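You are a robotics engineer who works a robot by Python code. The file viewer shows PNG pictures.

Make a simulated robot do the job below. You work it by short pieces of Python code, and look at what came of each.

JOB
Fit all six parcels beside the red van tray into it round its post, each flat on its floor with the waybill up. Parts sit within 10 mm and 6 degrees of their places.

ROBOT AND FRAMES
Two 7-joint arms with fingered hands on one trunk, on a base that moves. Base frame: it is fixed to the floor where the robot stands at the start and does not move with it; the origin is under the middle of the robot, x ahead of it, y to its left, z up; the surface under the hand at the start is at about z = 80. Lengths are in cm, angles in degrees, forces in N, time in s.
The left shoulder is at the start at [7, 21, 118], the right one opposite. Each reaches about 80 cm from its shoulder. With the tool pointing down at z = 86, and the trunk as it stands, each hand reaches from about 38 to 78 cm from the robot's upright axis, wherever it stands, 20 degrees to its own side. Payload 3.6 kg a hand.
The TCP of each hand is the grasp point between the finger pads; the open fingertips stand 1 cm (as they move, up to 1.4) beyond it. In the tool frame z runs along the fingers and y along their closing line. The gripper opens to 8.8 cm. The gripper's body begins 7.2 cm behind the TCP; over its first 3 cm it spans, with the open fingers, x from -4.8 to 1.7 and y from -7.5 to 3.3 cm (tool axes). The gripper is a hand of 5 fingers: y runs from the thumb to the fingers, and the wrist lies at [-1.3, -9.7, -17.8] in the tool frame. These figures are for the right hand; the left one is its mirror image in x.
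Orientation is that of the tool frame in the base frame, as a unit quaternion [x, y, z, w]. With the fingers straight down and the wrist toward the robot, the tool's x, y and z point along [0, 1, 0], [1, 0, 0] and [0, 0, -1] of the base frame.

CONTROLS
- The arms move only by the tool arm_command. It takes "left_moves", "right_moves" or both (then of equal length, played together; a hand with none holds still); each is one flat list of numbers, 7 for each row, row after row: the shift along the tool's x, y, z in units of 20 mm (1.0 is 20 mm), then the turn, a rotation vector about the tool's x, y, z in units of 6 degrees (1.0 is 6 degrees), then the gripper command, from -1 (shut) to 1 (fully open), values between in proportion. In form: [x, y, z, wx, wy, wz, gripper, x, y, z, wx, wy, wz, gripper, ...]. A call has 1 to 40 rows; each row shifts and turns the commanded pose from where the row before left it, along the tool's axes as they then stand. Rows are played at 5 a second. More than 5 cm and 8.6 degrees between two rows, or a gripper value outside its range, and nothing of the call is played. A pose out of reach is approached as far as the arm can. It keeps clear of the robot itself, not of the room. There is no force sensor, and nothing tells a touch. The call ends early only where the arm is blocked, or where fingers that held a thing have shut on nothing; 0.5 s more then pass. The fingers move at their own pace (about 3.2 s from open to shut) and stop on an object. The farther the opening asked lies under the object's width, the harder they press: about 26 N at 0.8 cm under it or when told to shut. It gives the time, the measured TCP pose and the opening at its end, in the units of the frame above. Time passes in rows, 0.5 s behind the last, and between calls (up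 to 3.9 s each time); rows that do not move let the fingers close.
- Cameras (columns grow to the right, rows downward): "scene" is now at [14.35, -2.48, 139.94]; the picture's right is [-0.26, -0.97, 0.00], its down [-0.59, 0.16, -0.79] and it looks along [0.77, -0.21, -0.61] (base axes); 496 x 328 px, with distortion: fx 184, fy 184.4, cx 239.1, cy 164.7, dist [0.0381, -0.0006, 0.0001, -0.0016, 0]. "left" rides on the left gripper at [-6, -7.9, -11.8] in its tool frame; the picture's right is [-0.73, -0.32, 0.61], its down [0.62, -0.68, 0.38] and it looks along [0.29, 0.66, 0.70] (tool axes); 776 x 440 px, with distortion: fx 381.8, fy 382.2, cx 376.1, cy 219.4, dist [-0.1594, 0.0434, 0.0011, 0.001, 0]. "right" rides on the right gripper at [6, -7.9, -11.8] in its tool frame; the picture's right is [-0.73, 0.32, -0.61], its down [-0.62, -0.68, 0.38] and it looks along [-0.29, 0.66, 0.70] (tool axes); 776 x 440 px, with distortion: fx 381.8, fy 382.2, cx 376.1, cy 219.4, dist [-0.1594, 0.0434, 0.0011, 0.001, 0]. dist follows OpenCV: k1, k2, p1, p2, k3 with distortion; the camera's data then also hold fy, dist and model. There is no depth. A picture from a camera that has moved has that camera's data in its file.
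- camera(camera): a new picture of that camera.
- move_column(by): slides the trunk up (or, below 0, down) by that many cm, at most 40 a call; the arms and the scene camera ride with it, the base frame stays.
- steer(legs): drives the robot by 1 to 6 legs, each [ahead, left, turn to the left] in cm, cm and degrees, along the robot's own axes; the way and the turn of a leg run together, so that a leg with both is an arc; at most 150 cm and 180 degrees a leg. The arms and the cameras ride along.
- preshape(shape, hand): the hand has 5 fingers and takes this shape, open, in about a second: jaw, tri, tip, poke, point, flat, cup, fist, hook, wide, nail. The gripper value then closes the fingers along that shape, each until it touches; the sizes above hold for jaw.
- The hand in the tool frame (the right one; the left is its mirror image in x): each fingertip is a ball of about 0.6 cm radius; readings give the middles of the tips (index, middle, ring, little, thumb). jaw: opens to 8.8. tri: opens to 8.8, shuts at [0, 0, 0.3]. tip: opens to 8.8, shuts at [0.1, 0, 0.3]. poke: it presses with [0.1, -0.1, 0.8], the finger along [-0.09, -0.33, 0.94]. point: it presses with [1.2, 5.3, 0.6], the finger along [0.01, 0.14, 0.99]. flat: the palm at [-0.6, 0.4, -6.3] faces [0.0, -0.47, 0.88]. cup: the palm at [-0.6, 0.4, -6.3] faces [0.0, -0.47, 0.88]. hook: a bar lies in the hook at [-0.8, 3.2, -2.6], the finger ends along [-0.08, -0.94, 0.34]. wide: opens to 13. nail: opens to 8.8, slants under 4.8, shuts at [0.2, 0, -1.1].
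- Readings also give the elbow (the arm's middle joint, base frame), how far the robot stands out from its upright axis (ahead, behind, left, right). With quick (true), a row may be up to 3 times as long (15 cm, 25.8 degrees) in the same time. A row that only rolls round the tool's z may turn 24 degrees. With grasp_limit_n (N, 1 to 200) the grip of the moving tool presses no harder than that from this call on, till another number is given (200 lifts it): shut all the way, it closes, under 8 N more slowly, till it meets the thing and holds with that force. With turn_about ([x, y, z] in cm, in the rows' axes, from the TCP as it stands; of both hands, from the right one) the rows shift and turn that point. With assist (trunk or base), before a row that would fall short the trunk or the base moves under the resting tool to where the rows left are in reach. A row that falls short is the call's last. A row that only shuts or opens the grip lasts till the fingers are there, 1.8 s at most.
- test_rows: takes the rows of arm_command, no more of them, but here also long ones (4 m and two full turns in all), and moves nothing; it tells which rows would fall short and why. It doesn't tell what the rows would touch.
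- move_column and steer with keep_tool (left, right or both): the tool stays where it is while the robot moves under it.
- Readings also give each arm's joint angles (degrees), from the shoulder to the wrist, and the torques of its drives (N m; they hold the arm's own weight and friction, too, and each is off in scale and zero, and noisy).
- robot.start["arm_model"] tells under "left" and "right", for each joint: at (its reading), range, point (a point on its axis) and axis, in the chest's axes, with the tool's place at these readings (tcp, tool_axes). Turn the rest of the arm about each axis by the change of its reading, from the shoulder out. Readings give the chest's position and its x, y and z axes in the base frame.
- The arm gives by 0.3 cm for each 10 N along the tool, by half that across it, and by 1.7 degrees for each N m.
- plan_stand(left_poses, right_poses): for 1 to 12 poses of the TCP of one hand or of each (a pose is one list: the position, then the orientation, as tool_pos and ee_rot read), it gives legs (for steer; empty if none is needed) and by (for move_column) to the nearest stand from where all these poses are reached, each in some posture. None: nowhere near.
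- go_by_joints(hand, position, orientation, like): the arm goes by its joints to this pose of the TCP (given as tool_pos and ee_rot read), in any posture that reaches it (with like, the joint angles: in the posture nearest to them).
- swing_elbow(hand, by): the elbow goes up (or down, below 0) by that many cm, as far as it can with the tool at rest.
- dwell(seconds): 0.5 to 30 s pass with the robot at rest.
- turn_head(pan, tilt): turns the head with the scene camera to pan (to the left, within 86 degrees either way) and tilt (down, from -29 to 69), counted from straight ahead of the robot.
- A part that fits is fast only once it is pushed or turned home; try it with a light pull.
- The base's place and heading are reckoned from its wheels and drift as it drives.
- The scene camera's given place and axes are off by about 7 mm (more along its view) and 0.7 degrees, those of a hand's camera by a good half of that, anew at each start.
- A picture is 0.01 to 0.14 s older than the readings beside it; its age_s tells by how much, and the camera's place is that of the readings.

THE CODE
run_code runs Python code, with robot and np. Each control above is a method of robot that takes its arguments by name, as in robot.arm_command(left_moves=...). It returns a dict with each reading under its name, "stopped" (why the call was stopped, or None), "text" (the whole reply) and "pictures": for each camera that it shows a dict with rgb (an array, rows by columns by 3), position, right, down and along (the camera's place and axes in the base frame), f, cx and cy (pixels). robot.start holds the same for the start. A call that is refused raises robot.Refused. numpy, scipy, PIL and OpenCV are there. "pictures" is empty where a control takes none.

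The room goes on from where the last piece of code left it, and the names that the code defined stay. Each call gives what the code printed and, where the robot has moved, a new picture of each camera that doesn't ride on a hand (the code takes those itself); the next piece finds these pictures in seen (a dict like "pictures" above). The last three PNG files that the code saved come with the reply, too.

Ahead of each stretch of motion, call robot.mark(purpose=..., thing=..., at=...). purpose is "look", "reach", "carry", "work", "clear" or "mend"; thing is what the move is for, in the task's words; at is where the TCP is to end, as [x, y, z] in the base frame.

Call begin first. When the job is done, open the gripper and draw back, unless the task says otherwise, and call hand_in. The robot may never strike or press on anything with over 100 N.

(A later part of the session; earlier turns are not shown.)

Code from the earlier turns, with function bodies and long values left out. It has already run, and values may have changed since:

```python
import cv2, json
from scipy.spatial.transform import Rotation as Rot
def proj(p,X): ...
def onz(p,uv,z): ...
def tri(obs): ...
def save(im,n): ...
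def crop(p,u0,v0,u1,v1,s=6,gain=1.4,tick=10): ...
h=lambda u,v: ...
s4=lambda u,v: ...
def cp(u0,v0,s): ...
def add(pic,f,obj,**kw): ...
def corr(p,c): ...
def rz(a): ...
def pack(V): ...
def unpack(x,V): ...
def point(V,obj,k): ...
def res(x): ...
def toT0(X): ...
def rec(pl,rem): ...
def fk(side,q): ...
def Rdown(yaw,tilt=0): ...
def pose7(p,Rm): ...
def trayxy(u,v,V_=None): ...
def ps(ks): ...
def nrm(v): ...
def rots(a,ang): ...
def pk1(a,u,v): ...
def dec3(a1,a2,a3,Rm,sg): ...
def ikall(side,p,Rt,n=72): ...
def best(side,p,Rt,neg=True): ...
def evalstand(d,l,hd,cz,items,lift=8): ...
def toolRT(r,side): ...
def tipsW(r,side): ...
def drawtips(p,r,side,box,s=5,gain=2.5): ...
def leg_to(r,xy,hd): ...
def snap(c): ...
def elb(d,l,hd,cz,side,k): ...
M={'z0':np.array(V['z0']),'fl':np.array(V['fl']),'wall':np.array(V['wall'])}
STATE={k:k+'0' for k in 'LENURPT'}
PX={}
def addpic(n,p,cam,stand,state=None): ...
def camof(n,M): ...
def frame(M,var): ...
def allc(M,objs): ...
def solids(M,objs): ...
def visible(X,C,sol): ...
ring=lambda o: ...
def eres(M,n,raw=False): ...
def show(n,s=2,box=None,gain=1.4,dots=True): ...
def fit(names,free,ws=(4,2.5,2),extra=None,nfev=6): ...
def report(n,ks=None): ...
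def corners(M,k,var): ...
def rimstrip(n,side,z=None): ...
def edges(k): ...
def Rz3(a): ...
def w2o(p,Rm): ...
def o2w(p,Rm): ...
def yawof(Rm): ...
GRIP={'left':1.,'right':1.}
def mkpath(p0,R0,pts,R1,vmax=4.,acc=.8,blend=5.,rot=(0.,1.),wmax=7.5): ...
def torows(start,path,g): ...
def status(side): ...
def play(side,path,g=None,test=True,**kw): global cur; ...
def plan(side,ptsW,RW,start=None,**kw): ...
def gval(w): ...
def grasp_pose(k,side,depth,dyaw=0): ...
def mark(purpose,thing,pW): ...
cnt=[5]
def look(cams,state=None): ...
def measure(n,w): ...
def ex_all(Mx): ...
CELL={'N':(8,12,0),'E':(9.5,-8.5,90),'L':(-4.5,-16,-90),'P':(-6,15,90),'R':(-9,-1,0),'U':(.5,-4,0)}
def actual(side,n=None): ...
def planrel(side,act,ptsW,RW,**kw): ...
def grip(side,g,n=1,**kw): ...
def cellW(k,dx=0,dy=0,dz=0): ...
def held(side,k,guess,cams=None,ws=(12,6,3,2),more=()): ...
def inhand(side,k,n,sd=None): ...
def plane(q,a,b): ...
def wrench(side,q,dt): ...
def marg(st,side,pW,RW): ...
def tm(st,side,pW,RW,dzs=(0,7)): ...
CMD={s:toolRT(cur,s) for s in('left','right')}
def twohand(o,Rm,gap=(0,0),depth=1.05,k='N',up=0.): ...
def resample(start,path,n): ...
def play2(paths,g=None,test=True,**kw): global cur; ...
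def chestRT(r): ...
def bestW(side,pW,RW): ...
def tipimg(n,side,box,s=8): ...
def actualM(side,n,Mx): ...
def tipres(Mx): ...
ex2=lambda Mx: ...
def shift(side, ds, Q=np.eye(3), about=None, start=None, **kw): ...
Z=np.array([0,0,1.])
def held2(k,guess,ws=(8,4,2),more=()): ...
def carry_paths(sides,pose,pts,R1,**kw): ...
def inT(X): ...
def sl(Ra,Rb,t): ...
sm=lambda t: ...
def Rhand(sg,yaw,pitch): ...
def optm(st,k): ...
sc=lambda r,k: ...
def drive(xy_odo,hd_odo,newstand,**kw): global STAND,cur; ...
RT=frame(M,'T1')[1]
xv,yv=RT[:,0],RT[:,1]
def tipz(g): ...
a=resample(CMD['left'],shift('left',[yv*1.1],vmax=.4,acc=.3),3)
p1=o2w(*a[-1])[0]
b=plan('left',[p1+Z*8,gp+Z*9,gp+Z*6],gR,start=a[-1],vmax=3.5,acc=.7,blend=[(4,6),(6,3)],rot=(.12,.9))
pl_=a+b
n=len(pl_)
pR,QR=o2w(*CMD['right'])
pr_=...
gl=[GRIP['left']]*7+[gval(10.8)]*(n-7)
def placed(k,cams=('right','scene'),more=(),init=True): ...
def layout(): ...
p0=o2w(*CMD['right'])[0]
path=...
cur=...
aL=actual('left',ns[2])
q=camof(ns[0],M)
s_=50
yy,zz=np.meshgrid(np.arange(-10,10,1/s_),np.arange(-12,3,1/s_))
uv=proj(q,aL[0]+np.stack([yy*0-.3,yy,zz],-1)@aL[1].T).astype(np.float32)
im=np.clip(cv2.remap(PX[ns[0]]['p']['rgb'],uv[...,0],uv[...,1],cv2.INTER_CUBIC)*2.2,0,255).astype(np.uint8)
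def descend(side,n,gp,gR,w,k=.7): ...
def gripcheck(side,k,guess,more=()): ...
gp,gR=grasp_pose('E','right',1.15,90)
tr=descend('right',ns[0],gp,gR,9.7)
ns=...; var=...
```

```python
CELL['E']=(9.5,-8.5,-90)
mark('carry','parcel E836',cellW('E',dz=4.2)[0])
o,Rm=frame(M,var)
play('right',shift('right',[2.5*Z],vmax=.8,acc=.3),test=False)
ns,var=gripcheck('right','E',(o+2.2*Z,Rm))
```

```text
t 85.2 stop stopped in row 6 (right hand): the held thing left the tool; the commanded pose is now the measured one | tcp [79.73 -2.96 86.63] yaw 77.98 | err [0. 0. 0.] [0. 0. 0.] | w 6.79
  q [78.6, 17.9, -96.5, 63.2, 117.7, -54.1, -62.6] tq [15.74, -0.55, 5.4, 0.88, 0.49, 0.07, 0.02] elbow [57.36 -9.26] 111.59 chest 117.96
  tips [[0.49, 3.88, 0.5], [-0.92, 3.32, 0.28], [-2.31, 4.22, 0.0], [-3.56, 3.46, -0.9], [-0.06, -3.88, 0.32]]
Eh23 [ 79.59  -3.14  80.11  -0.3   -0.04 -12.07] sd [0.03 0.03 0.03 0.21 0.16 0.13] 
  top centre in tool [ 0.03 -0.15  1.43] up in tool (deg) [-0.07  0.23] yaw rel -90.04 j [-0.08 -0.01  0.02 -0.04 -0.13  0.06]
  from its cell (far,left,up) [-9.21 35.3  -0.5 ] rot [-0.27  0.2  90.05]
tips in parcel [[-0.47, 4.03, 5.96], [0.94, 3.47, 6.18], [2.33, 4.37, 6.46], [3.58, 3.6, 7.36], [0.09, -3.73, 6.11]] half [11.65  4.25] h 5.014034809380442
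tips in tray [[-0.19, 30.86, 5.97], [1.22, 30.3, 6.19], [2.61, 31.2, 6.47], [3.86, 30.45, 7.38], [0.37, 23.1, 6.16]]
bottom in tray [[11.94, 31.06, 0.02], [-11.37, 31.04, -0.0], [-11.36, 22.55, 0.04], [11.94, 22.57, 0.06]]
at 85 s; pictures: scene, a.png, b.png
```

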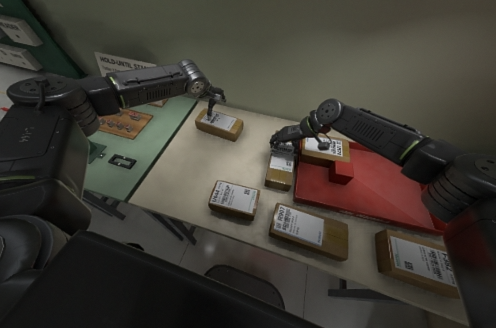

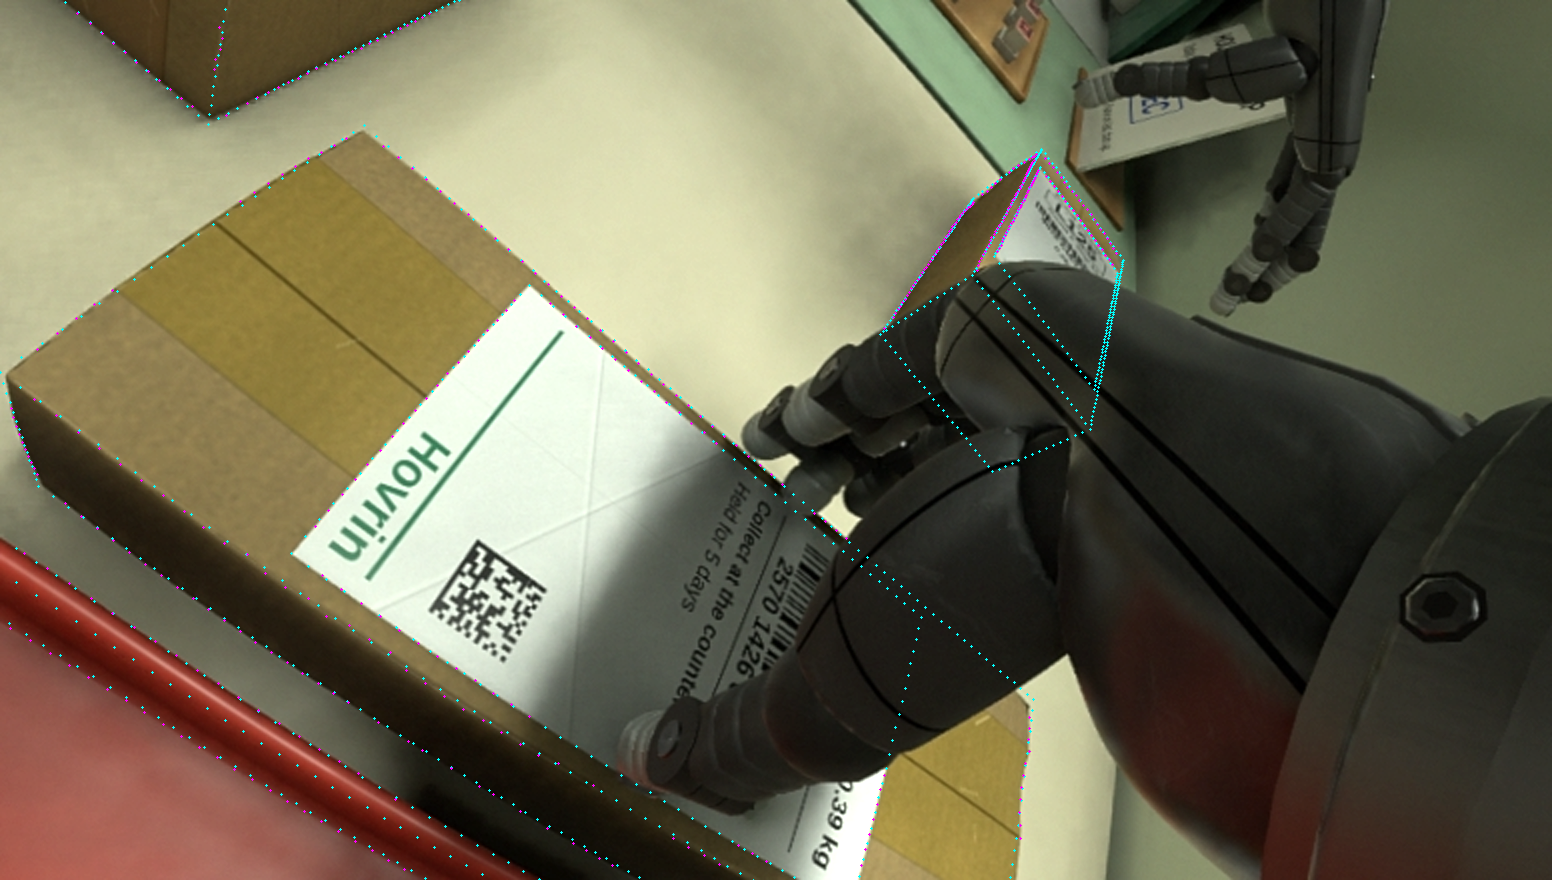

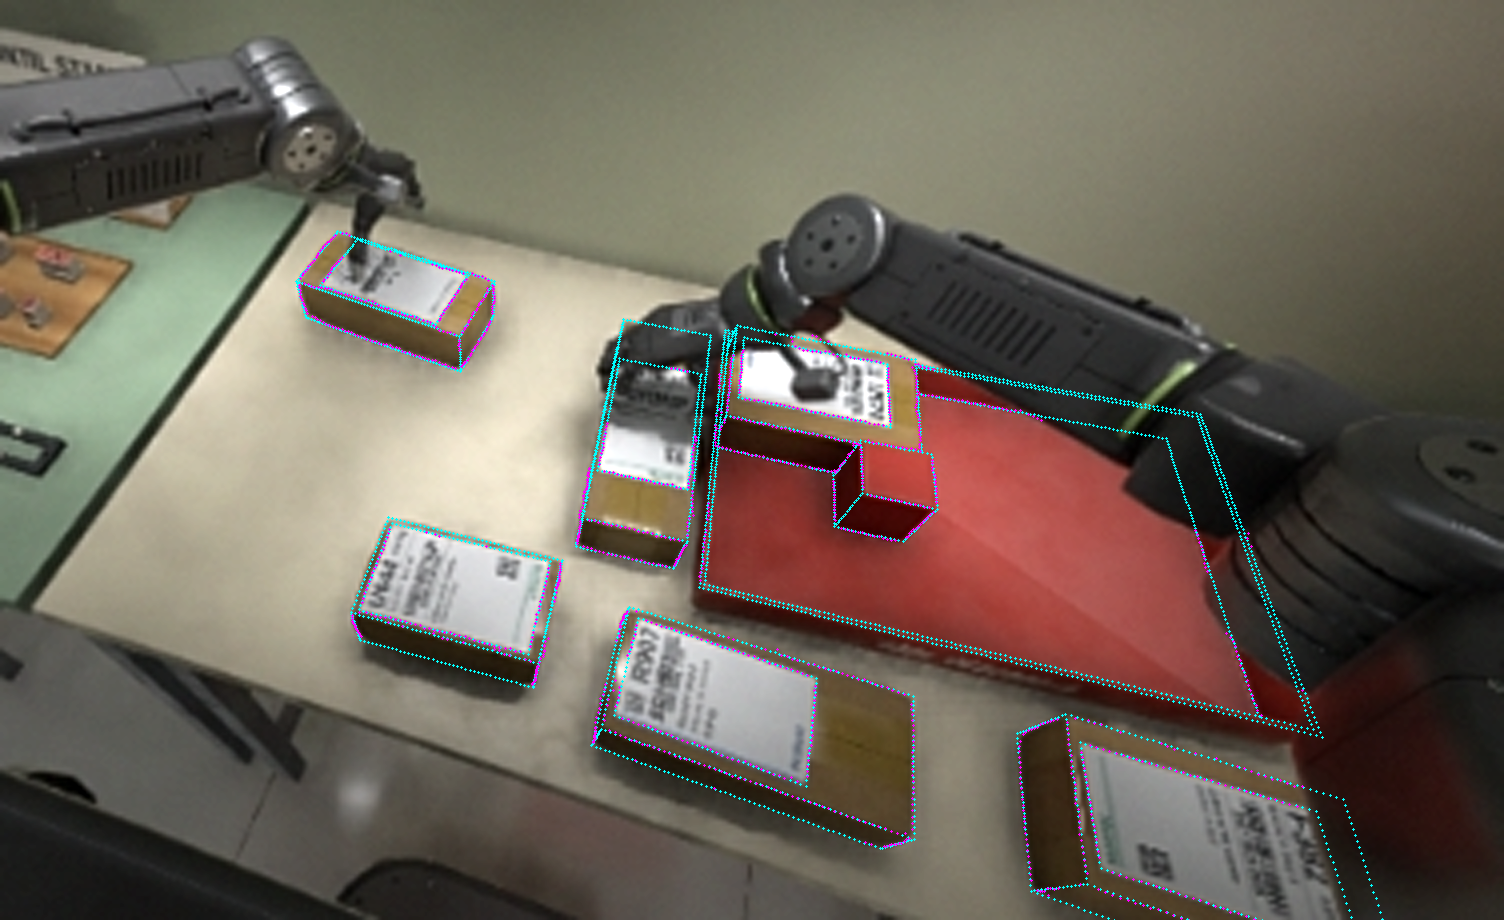

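```python
M['E1']=M[var][[0,1,5]].copy()
gp,gR=grasp_pose('E','right',1.35,90); gp=gp+gR[:,1]*.35; mark('mend','parcel E836',gp)
a=actual('right',ns[0]); print(a[0]-o2w(*CMD['right'])[0])
grip('right',gval(9.5),1,grasp_limit_n=200)
if cur['right_width']<9.0: grip('right',gval(9.5),1)
t=gp-Z*.15-gR[:,0]*-.15
tr=play2({'right':plan('right',[t+Z*1.6,t],gR,vmax=.9,acc=.3,blend=[(.6,.5)])})
r_before=cur
grip('right',-1,2)
ns,var=gripcheck('right','E',frame(M,'E1'))
```

```text
[-0.08 -0.01 -0.08]
t 86.9 stop None | tcp [79.74 -2.96 86.63] yaw 77.98 | err [0.01 0.   0.  ] [0. 0. 0.] | w 9.33
  q [78.6, 17.9, -96.5, 63.2, 117.7, -54.1, -62.6] tq [15.42, -0.16, 5.47, 1.14, 0.48, 0.07, 0.04] elbow [57.36 -9.26] 111.59 chest 117.96
  tips [[0.41, 5.27, 0.11], [-1.0, 5.33, 0.22], [-2.3, 5.37, -0.26], [-3.65, 4.92, -1.69], [0.06, -5.41, -0.04]]
test: 7 rows; every row is in reach
right fingertips at the last pose, as now bent (base frame): [[80.2, 2.5, 83.7], [81.6, 2.3, 83.6], [83.0, 2.0, 84.0], [84.1, 1.3, 85.5], [78.4, -8.0, 83.9]]
t 89.1 stop None | tcp [79.05 -2.62 83.76] yaw 77.98 | err [-0.23  0.09 -0.04] [-0.02 -0.23  0.05] | w 9.49
  q [75.3, 17.5, -96.4, 62.2, 116.3, -52.2, -64.0] tq [15.37, -0.36, 5.07, 1.61, 0.51, 0.19, 0.08] elbow [57.09 -9.18] 109.85 chest 117.96
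  tips [[0.41, 5.27, 0.11], [-1.0, 5.33, 0.22], [-2.3, 5.37, -0.26], [-3.57, 5.15, -1.93], [0.06, -5.41, -0.04]]
t 91.2 stop None | tcp [78.96 -2.87 83.9 ] yaw 78.22 | err [-0.32 -0.16  0.1 ] [-0.38 -0.3   0.29] | w 8.04
  q [75.7, 17.4, -96.5, 62.2, 116.2, -52.7, -63.9] tq [13.11, -1.69, 4.35, 1.42, 0.69, 0.2, 0.16] elbow [57.16 -9.02] 110.28 chest 118.13
  tips [[0.58, 4.98, 0.21], [-0.89, 4.43, 0.41], [-2.33, 4.44, -0.01], [-3.56, 4.44, -1.41], [0.1, -5.01, 0.06]]
Eh24 [ 79.57  -3.03  80.1   -0.39   0.08 -12.66] sd [0.03 0.02 0.03 0.19 0.14 0.13] 
  top centre in tool [-0.72  0.21 -1.34] up in tool (deg) [-0.41  0.09] yaw rel -90.84 j [-0.2   0.15 -0.07 -0.   -0.01  0.06]
  from its cell (far,left,up) [-9.26 35.4  -0.51] rot [-0.24  0.36 89.45]
tips in parcel [[-1.36, 4.75, 3.47], [0.12, 4.22, 3.28], [1.56, 4.25, 3.71], [2.78, 4.27, 5.11], [-0.73, -5.23, 3.6]] half [11.65  4.25] h 5.014034809380442
tips in tray [[-1.07, 31.69, 3.46], [0.4, 31.15, 3.27], [1.84, 31.17, 3.7], [3.06, 31.18, 5.1], [-0.54, 21.7, 3.66]]
bottom in tray [[11.93, 31.04, -0.02], [-11.37, 31.26, 0.01], [-11.45, 22.77, 0.07], [11.85, 22.55, 0.03]]
at 91 s; pictures: scene, a.png, b.png
```

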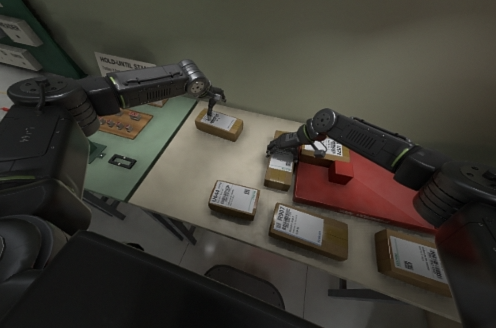

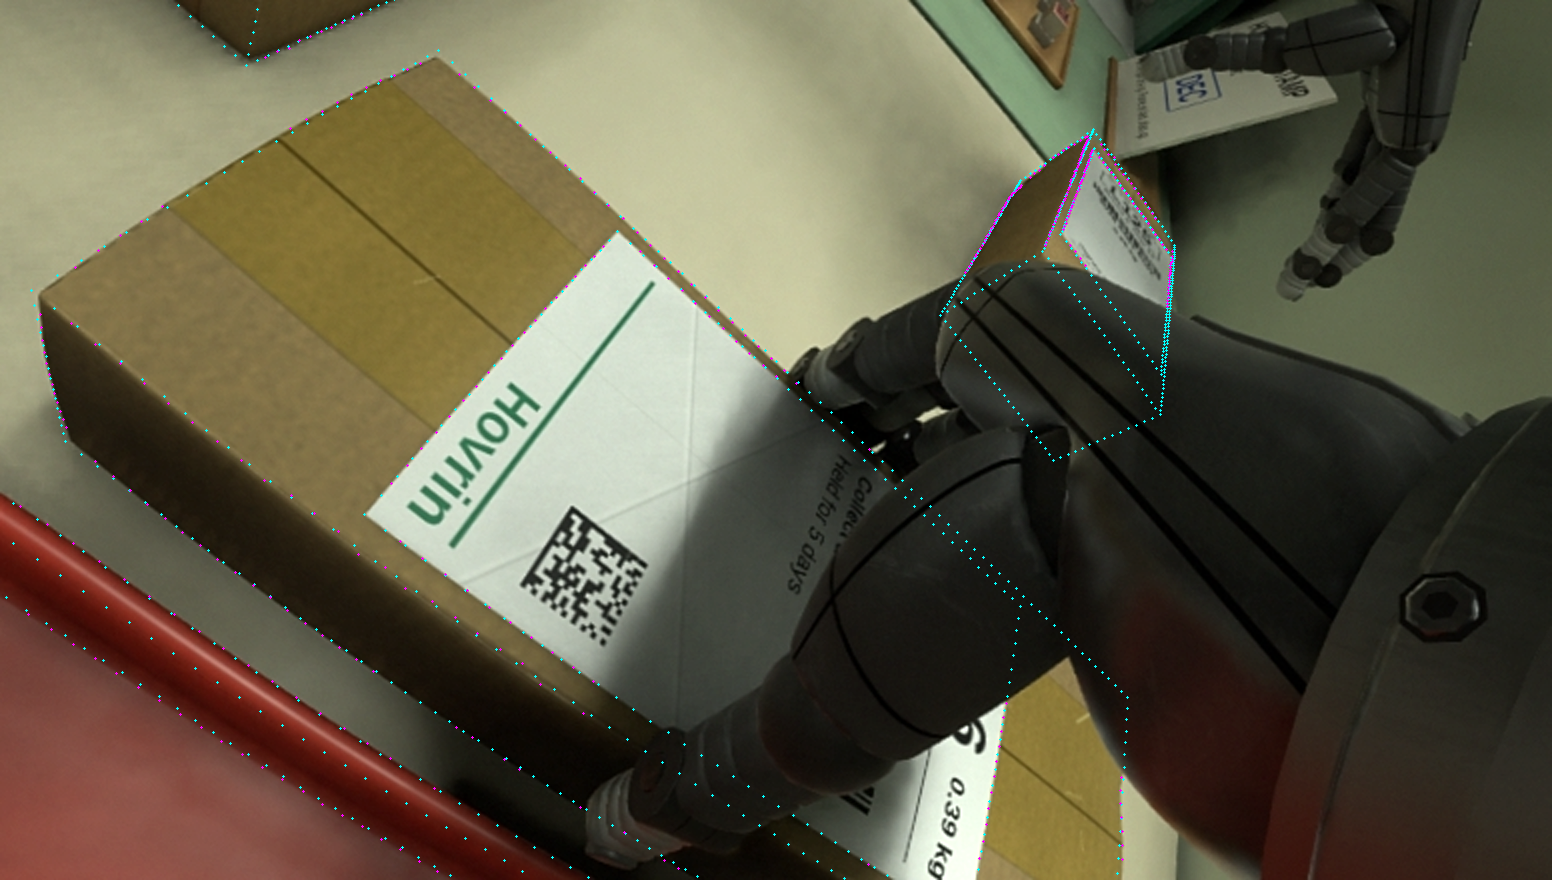

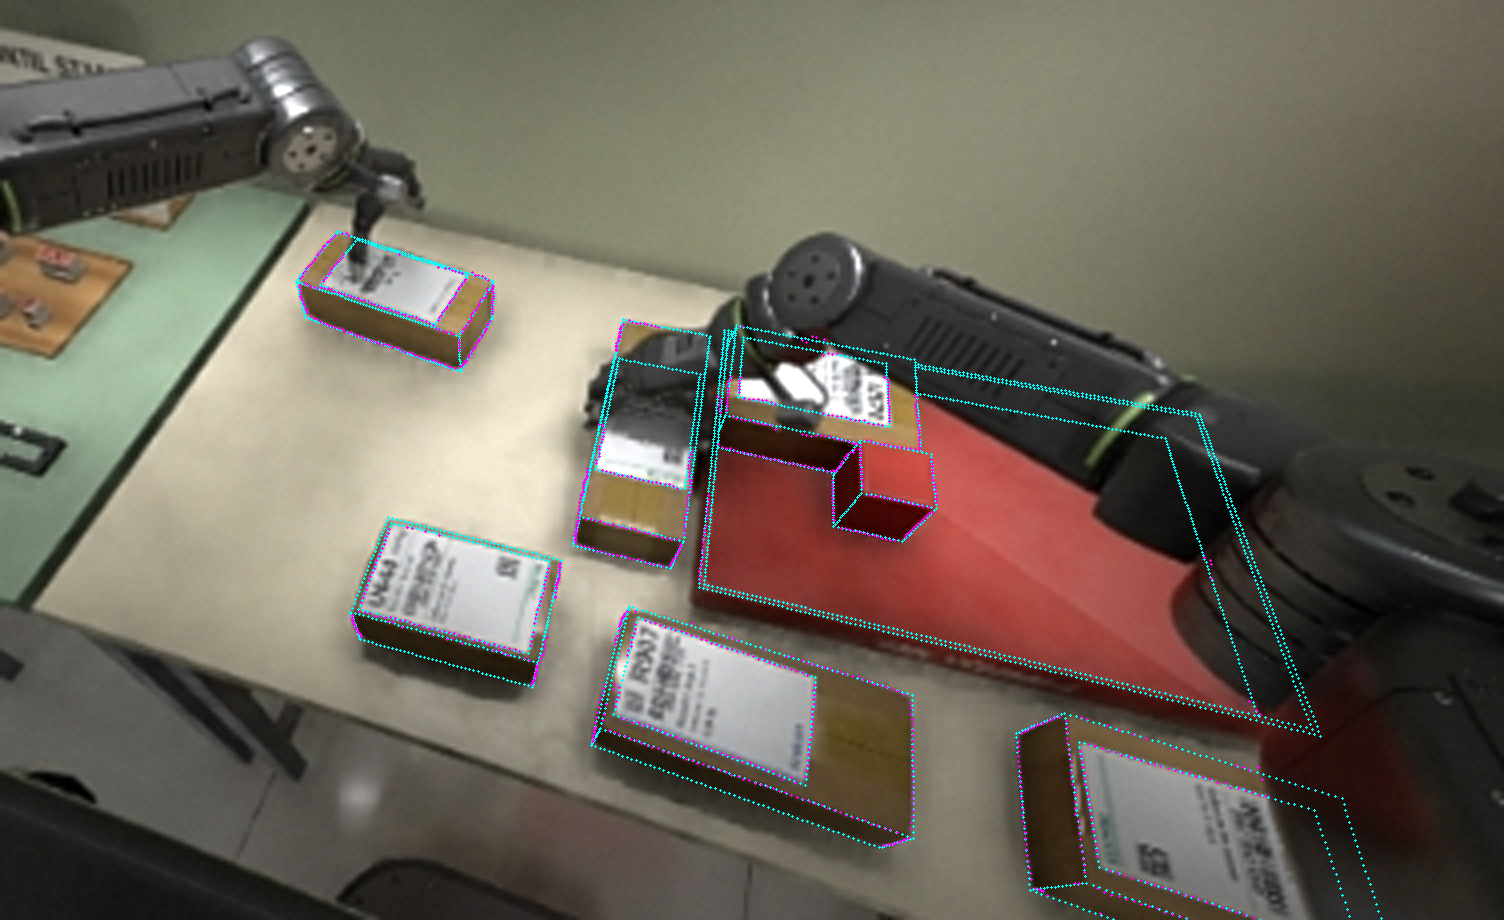

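```python
mark('carry','parcel E836',cellW('E',dz=4.2)[0])
o,Rm=frame(M,var)
play('right',shift('right',[2.5*Z],vmax=.7,acc=.25),test=False)
ns,var=gripcheck('right','E',(o+2.2*Z,Rm))
```

```text
t 93.3 stop None | tcp [79.19 -2.78 86.35] yaw 78.09 | err [-0.09 -0.07  0.05] [-0.01 -0.11  0.16] | w 8.18
  q [77.8, 18.7, -95.5, 65.1, 115.8, -53.9, -61.1] tq [17.19, -0.21, 6.79, 1.39, 0.75, 0.25, 0.05] elbow [57.08 -9.81] 111.51 chest 118.16
  tips [[0.5, 4.86, 0.24], [-0.89, 4.43, 0.41], [-2.33, 4.44, -0.01], [-3.56, 4.44, -1.41], [-0.01, -5.06, 0.05]]
Eh25 [ 79.71  -2.84  82.46   0.82   1.04 -12.78] sd [0.03 0.03 0.03 0.19 0.14 0.13] 
  top centre in tool [-0.7   0.11 -1.18] up in tool (deg) [-1.04 -0.86] yaw rel -90.85 j [-0.12  0.06 -0.07 -0.01 -0.08  0.07]
  from its cell (far,left,up) [-9.16 35.62  1.85] rot [ 1.46  0.16 89.32]
tips in parcel [[-1.24, 4.71, 3.5], [0.16, 4.29, 3.36], [1.59, 4.33, 3.81], [2.79, 4.37, 5.23], [-0.59, -5.2, 3.85]] half [11.65  4.25] h 5.014034809380442
tips in tray [[-0.78, 31.79, 5.97], [0.61, 31.36, 5.8], [2.05, 31.38, 6.22], [3.28, 31.38, 7.62], [-0.24, 21.87, 6.16]]
bottom in tray [[12.04, 31.23, 2.23], [-11.26, 31.5, 2.65], [-11.36, 23.01, 2.53], [11.94, 22.74, 2.11]]
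at 93 s; pictures: scene, a.png, b.png
```

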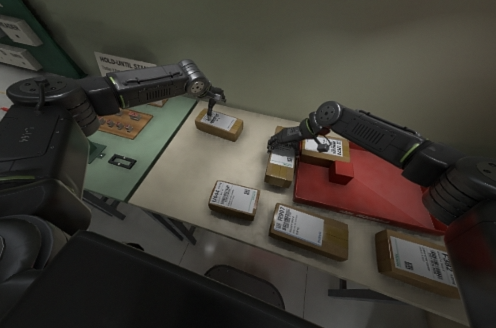

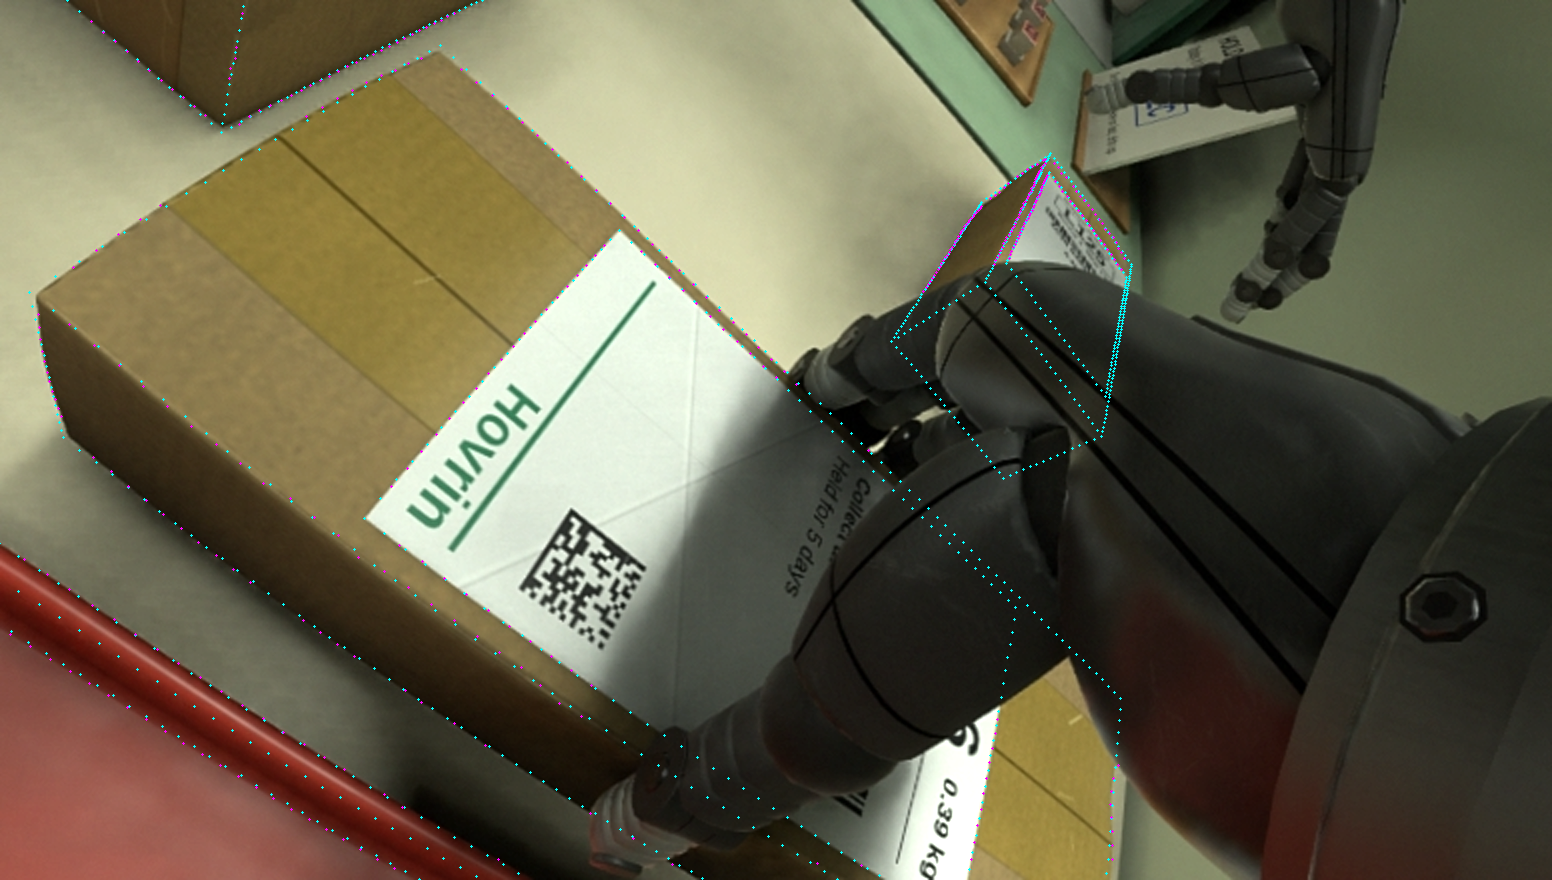

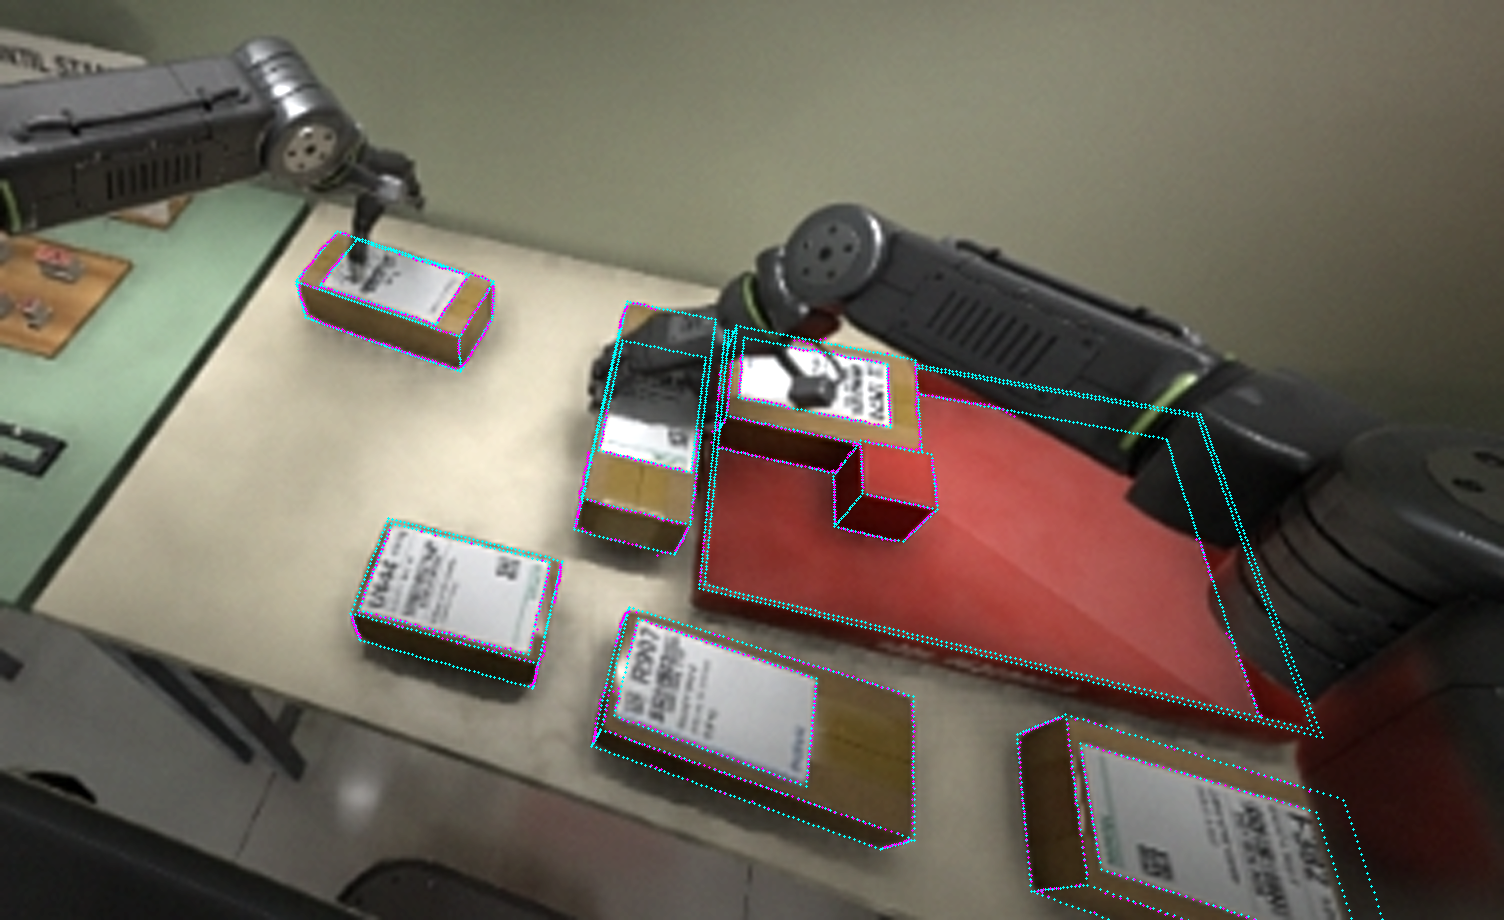

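```python
o,Rm=frame(M,var); c,Rc_=cellW('E',dx=-.7,dy=-.1,dz=5.9)
paths=carry_paths(['right'],(o,Rm),[np.r_[o[:2],90],np.r_[c[:2],90],c],Rc_,vmax=3.2,acc=.5,blend=[(3,4),(5,3)],rot=(.13,.88),wmax=6.5)
tr=play2(paths)
if tr is None: ns,var=gripcheck('right','E',(c,Rc_))
```

```text
test: 25 rows; every row is in reach
right fingertips at the last pose, as now bent (base frame): [[85.7, -39.6, 90.1], [85.1, -40.9, 89.9], [84.9, -42.2, 90.3], [84.5, -43.5, 91.7], [75.9, -38.1, 90.3]]
t 99.7 stop None | tcp [ 80.61 -38.89  90.35] yaw -11.10 | err [-0.06  0.15  0.01] [0.13 0.03 0.31] | w 8.16
  q [92.4, 45.3, -114.7, 64.7, 88.5, -35.2, 20.0] tq [17.11, 0.15, 6.22, -0.71, -0.09, 0.69, 0.08] elbow [ 51.17 -22.27] 118.03 chest 118.23
  tips [[0.52, 4.94, 0.23], [-0.9, 4.6, 0.28], [-2.33, 4.62, 0.03], [-3.61, 4.43, -1.49], [-0.06, -4.96, 0.1]]
Eh26 [  80.45  -39.4    86.4     0.15    0.18 -102.07] sd [0.04 0.02 0.03 0.21 0.15 0.16] 
  top centre in tool [-0.61  0.02 -1.23] up in tool (deg) [-1.08 -1.1 ] yaw rel -90.97 j [-0.17  0.1   0.04 -0.05 -0.04 -0.02]
  from its cell (far,left,up) [-0.76  0.03  5.79] rot [ 0.18 -0.15  0.05]
tips in parcel [[-1.18, 4.87, 3.44], [0.25, 4.55, 3.42], [1.67, 4.6, 3.7], [2.92, 4.46, 5.25], [-0.44, -5.02, 3.77]] half [11.65  4.25] h 5.014034809380442
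tips in tray [[13.6, -7.3, 9.78], [13.29, -8.72, 9.76], [13.34, -10.15, 10.03], [13.19, -11.41, 11.57], [3.72, -8.05, 10.08]]
bottom in tray [[13.0, -20.12, 6.3], [12.98, 3.19, 6.37], [4.49, 3.18, 6.35], [4.51, -20.13, 6.28]]
at 100 s; pictures: scene, a.png, b.png
```

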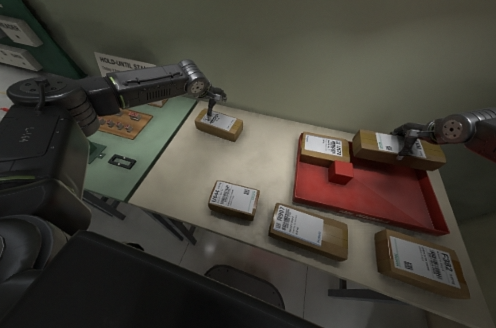

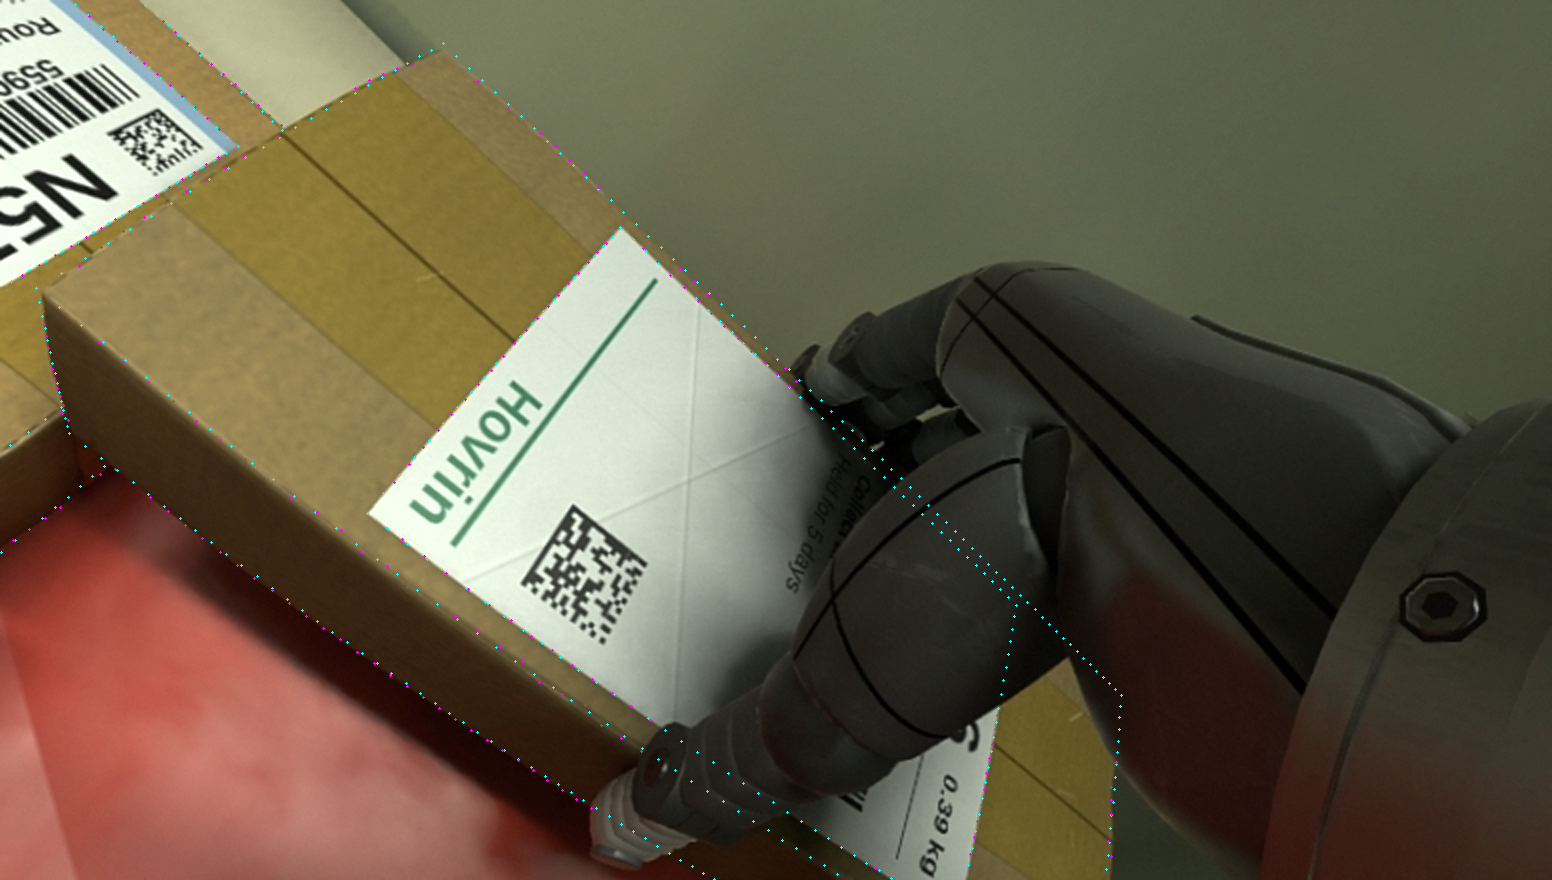

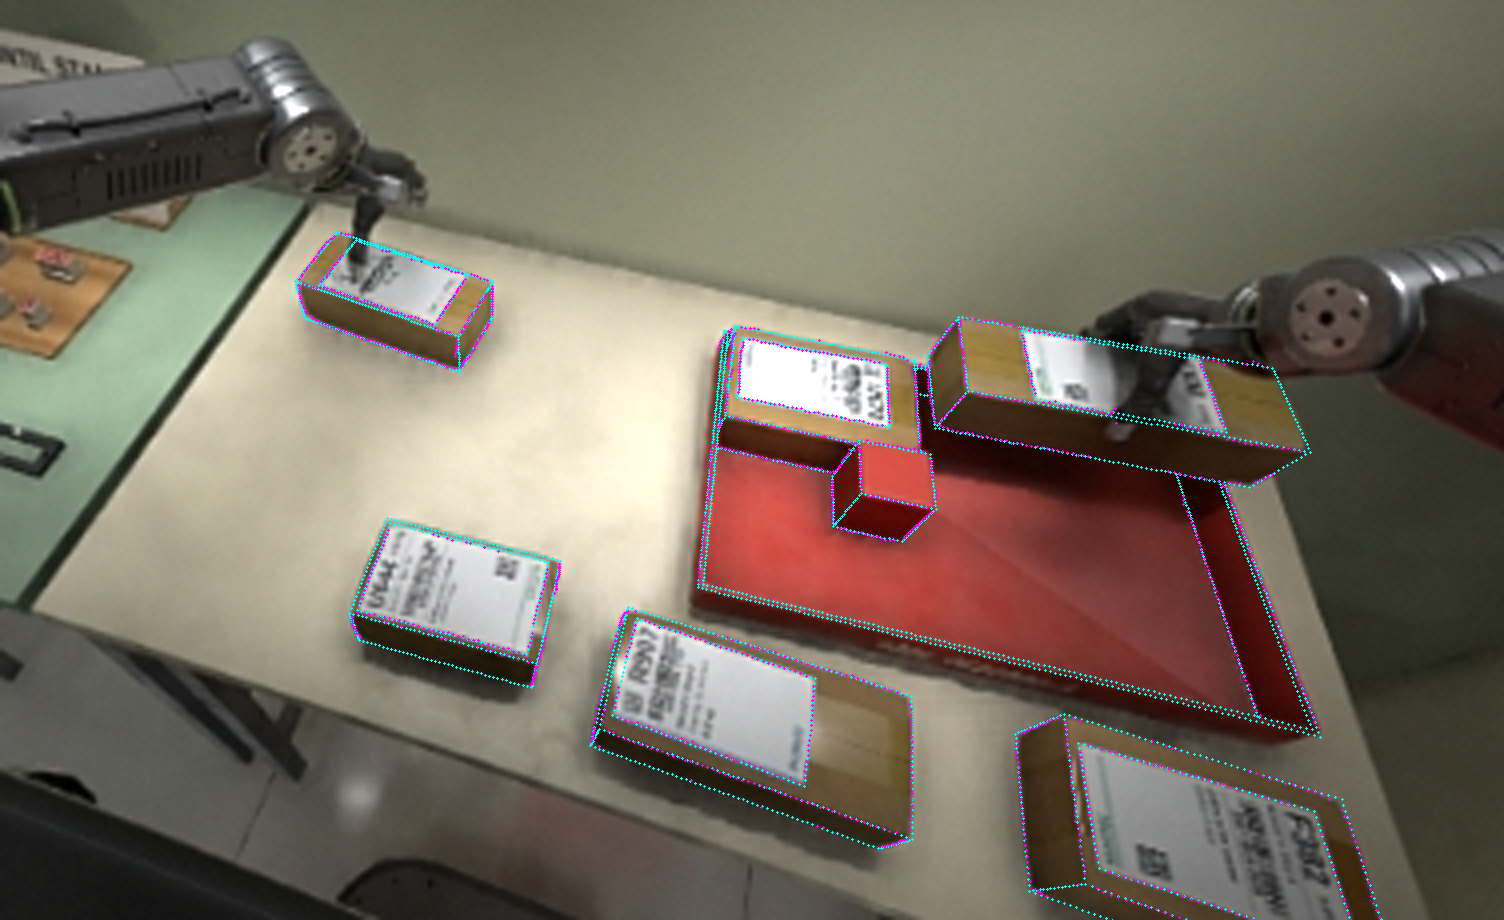

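```python
o,Rm=frame(M,var); RT=frame(M,'T1')[1]
c,Rc_=cellW('E',dx=.05,dy=.1,dz=.3); Rc_=Rot.from_rotvec(RT[:,1]*np.radians(-2)).as_matrix()@Rc_
paths=carry_paths(['right'],(o,Rm),[cellW('E',dx=-.6,dy=.15,dz=2.2)[0],c],Rc_,vmax=.8,acc=.25,blend=[(1,1)],rot=(.4,1))
tr=play2(paths)
if tr is None: ns,var=gripcheck('right','E',(c,Rc_),more=['T1','Nt']); layout()
```

```text
test: 11 rows; every row is in reach
right fingertips at the last pose, as now bent (base frame): [[86.5, -39.6, 84.7], [85.9, -41.0, 84.6], [85.6, -42.3, 85.0], [85.2, -43.5, 86.5], [76.7, -38.1, 84.6]]
t 102.4 stop None | tcp [ 81.29 -38.93  84.83] yaw -11.17 | err [-0.06  0.18 -0.02] [0.44 0.11 0.3 ] | w 8.17
  q [85.6, 41.4, -115.8, 57.9, 89.2, -27.1, 19.0] tq [16.49, -0.26, 6.15, -1.29, 0.04, 0.88, 0.05] elbow [ 52.44 -21.09] 114.61 chest 118.09
  tips [[0.52, 4.94, 0.23], [-0.9, 4.6, 0.28], [-2.33, 4.62, 0.03], [-3.61, 4.43, -1.49], [-0.06, -4.96, 0.1]]
Eh27 [  81.33  -39.57   80.95    1.95    0.45 -101.87] sd [0.05 0.04 0.03 0.22 0.17 0.17] 
  top centre in tool [-0.83  0.09 -1.16] up in tool (deg) [-1.19 -1.15] yaw rel -90.70 j [-0.15 -0.03 -0.07  0.01 -0.04  0.03]
  from its cell (far,left,up) [ 0.04 -0.08  0.34] rot [ 0.45 -1.95 -0.16]
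tips in parcel [[-1.38, 4.81, 3.5], [0.04, 4.48, 3.49], [1.46, 4.53, 3.77], [2.71, 4.38, 5.31], [-0.69, -5.08, 3.84]] half [11.65  4.25] h 5.014034809380442
tips in tray [[14.23, -7.24, 4.55], [13.9, -8.66, 4.51], [13.93, -10.09, 4.78], [13.73, -11.35, 6.31], [4.33, -7.91, 4.54]]
bottom in tray [[13.75, -20.24, 0.93], [13.81, 3.06, 1.11], [5.33, 3.09, 0.82], [5.27, -20.22, 0.64]]
tray [ 73.73 -29.23 -11.72] moved [ 0.7  -5.71] turn 3.8
N off cell [-0.2  -0.01] yaw -1.49 corners [[13.73, 20.05], [2.29, 20.34], [1.87, 3.93], [13.31, 3.63]]
at 102 s; pictures: scene, a.png, b.png
```

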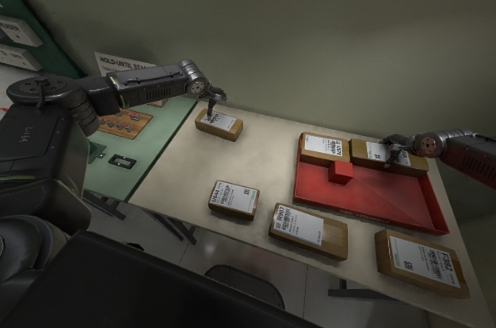

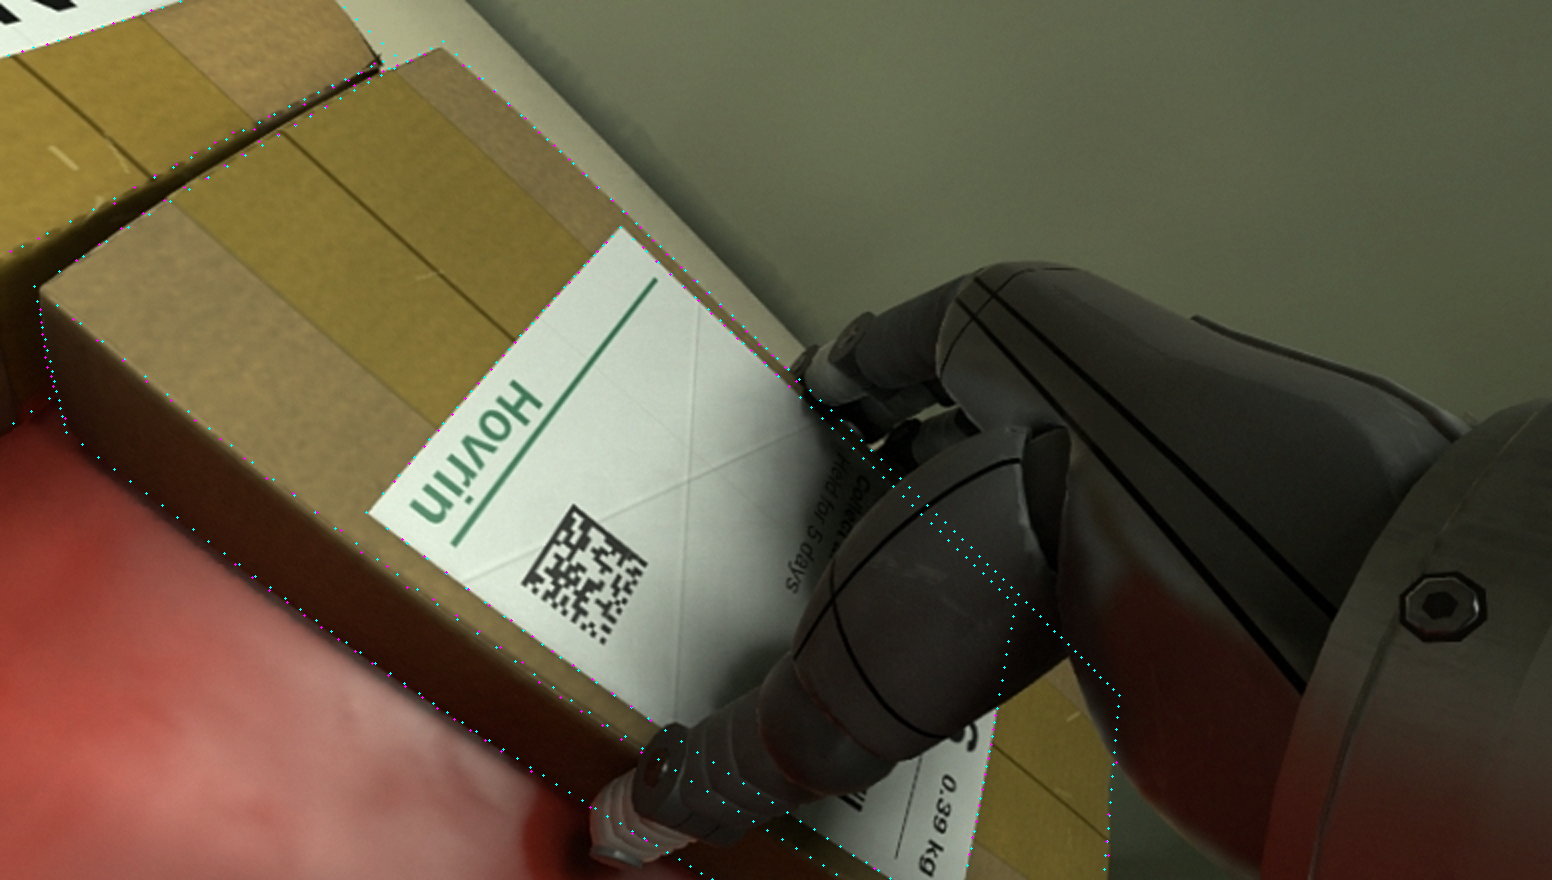

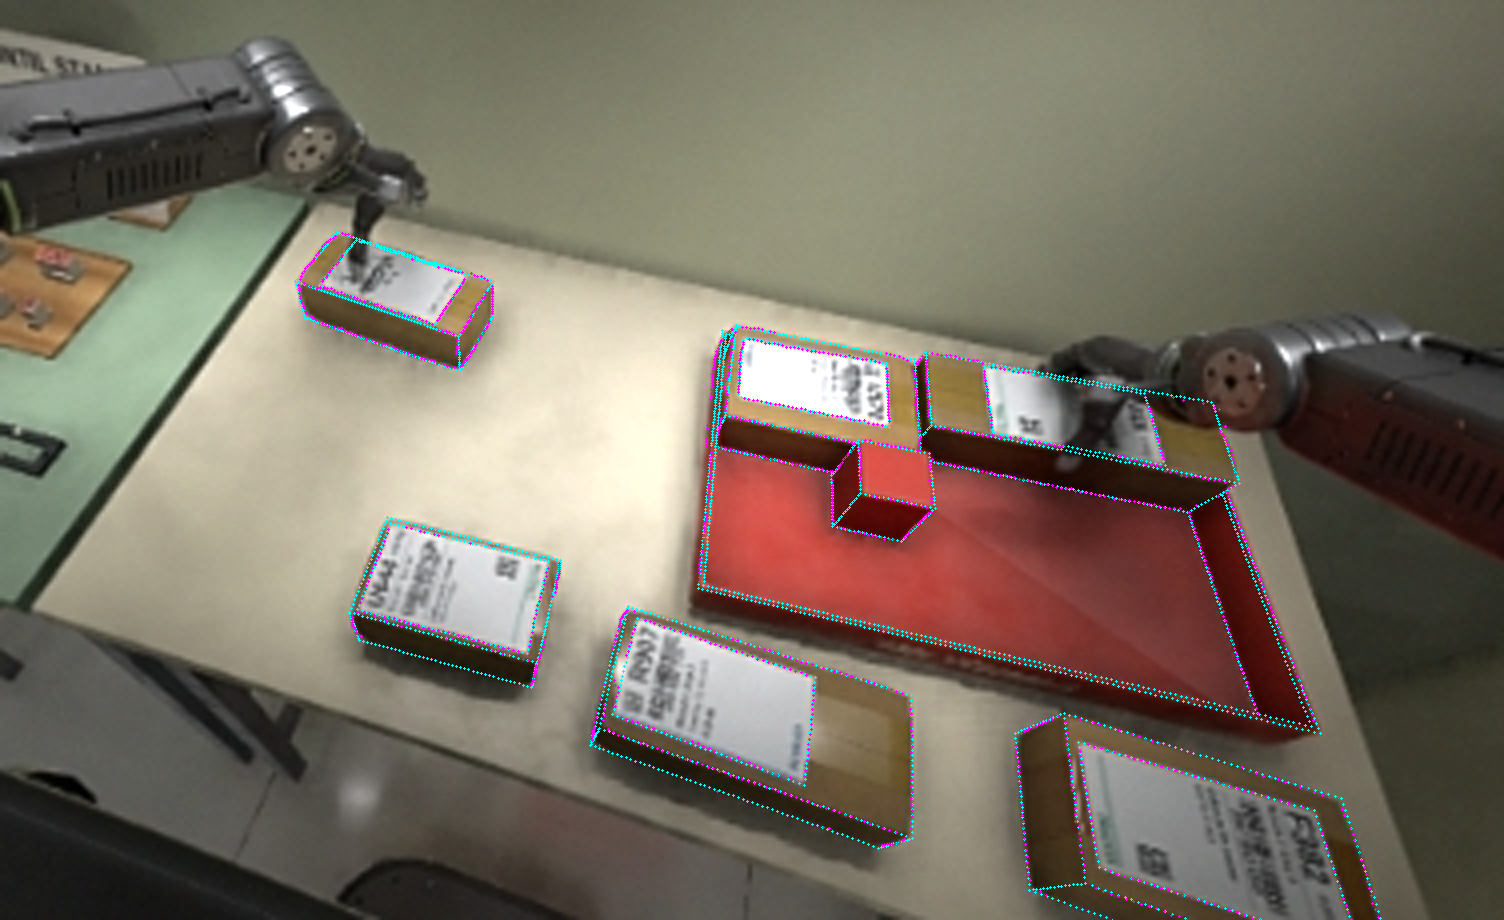

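```python
path=resample(CMD['right'],shift('right',[-.15*Z]),1); path=path+[path[-1]]
mark('clear','parcel E836',o2w(*path[-1])[0]+Z*3.5)
play('right',path,[-1,gval(9.8)],test=False)
ns=placed('E',('right','scene'))
save(show(ns[0]),'a.png'); save(show(ns[1],7,(280,110,470,250),gain=1.9),'b.png')
```

```text
t 104.2 stop None | tcp [ 81.32 -38.96  84.59] yaw -11.17 | err [-0.03  0.15 -0.11] [ 0.1  -0.01  0.3 ] | w 10.02
  q [85.2, 41.2, -115.7, 57.6, 89.1, -26.8, 18.9] tq [14.7, 0.3, 4.62, -0.75, 0.04, 0.34, 0.05] elbow [ 52.3  -21.14] 114.9 chest 118.09
  tips [[0.47, 5.56, -0.09], [-0.87, 5.49, 0.11], [-2.35, 5.57, -0.3], [-3.59, 5.34, -1.89], [0.06, -5.49, -0.23]]
tray [ 73.79 -29.24 -11.44] moved [ 0.76 -5.7 ] turn 4.0
E off cell [-0.38 -0.14] yaw 0.05 corners [[13.37, -20.29], [13.35, 3.02], [4.86, 3.01], [4.88, -20.29]]
N off cell [-0.17  0.01] yaw -1.48 corners [[13.76, 20.07], [2.32, 20.37], [1.9, 3.95], [13.34, 3.65]]
at 104 s; pictures: scene, a.png, b.png
```

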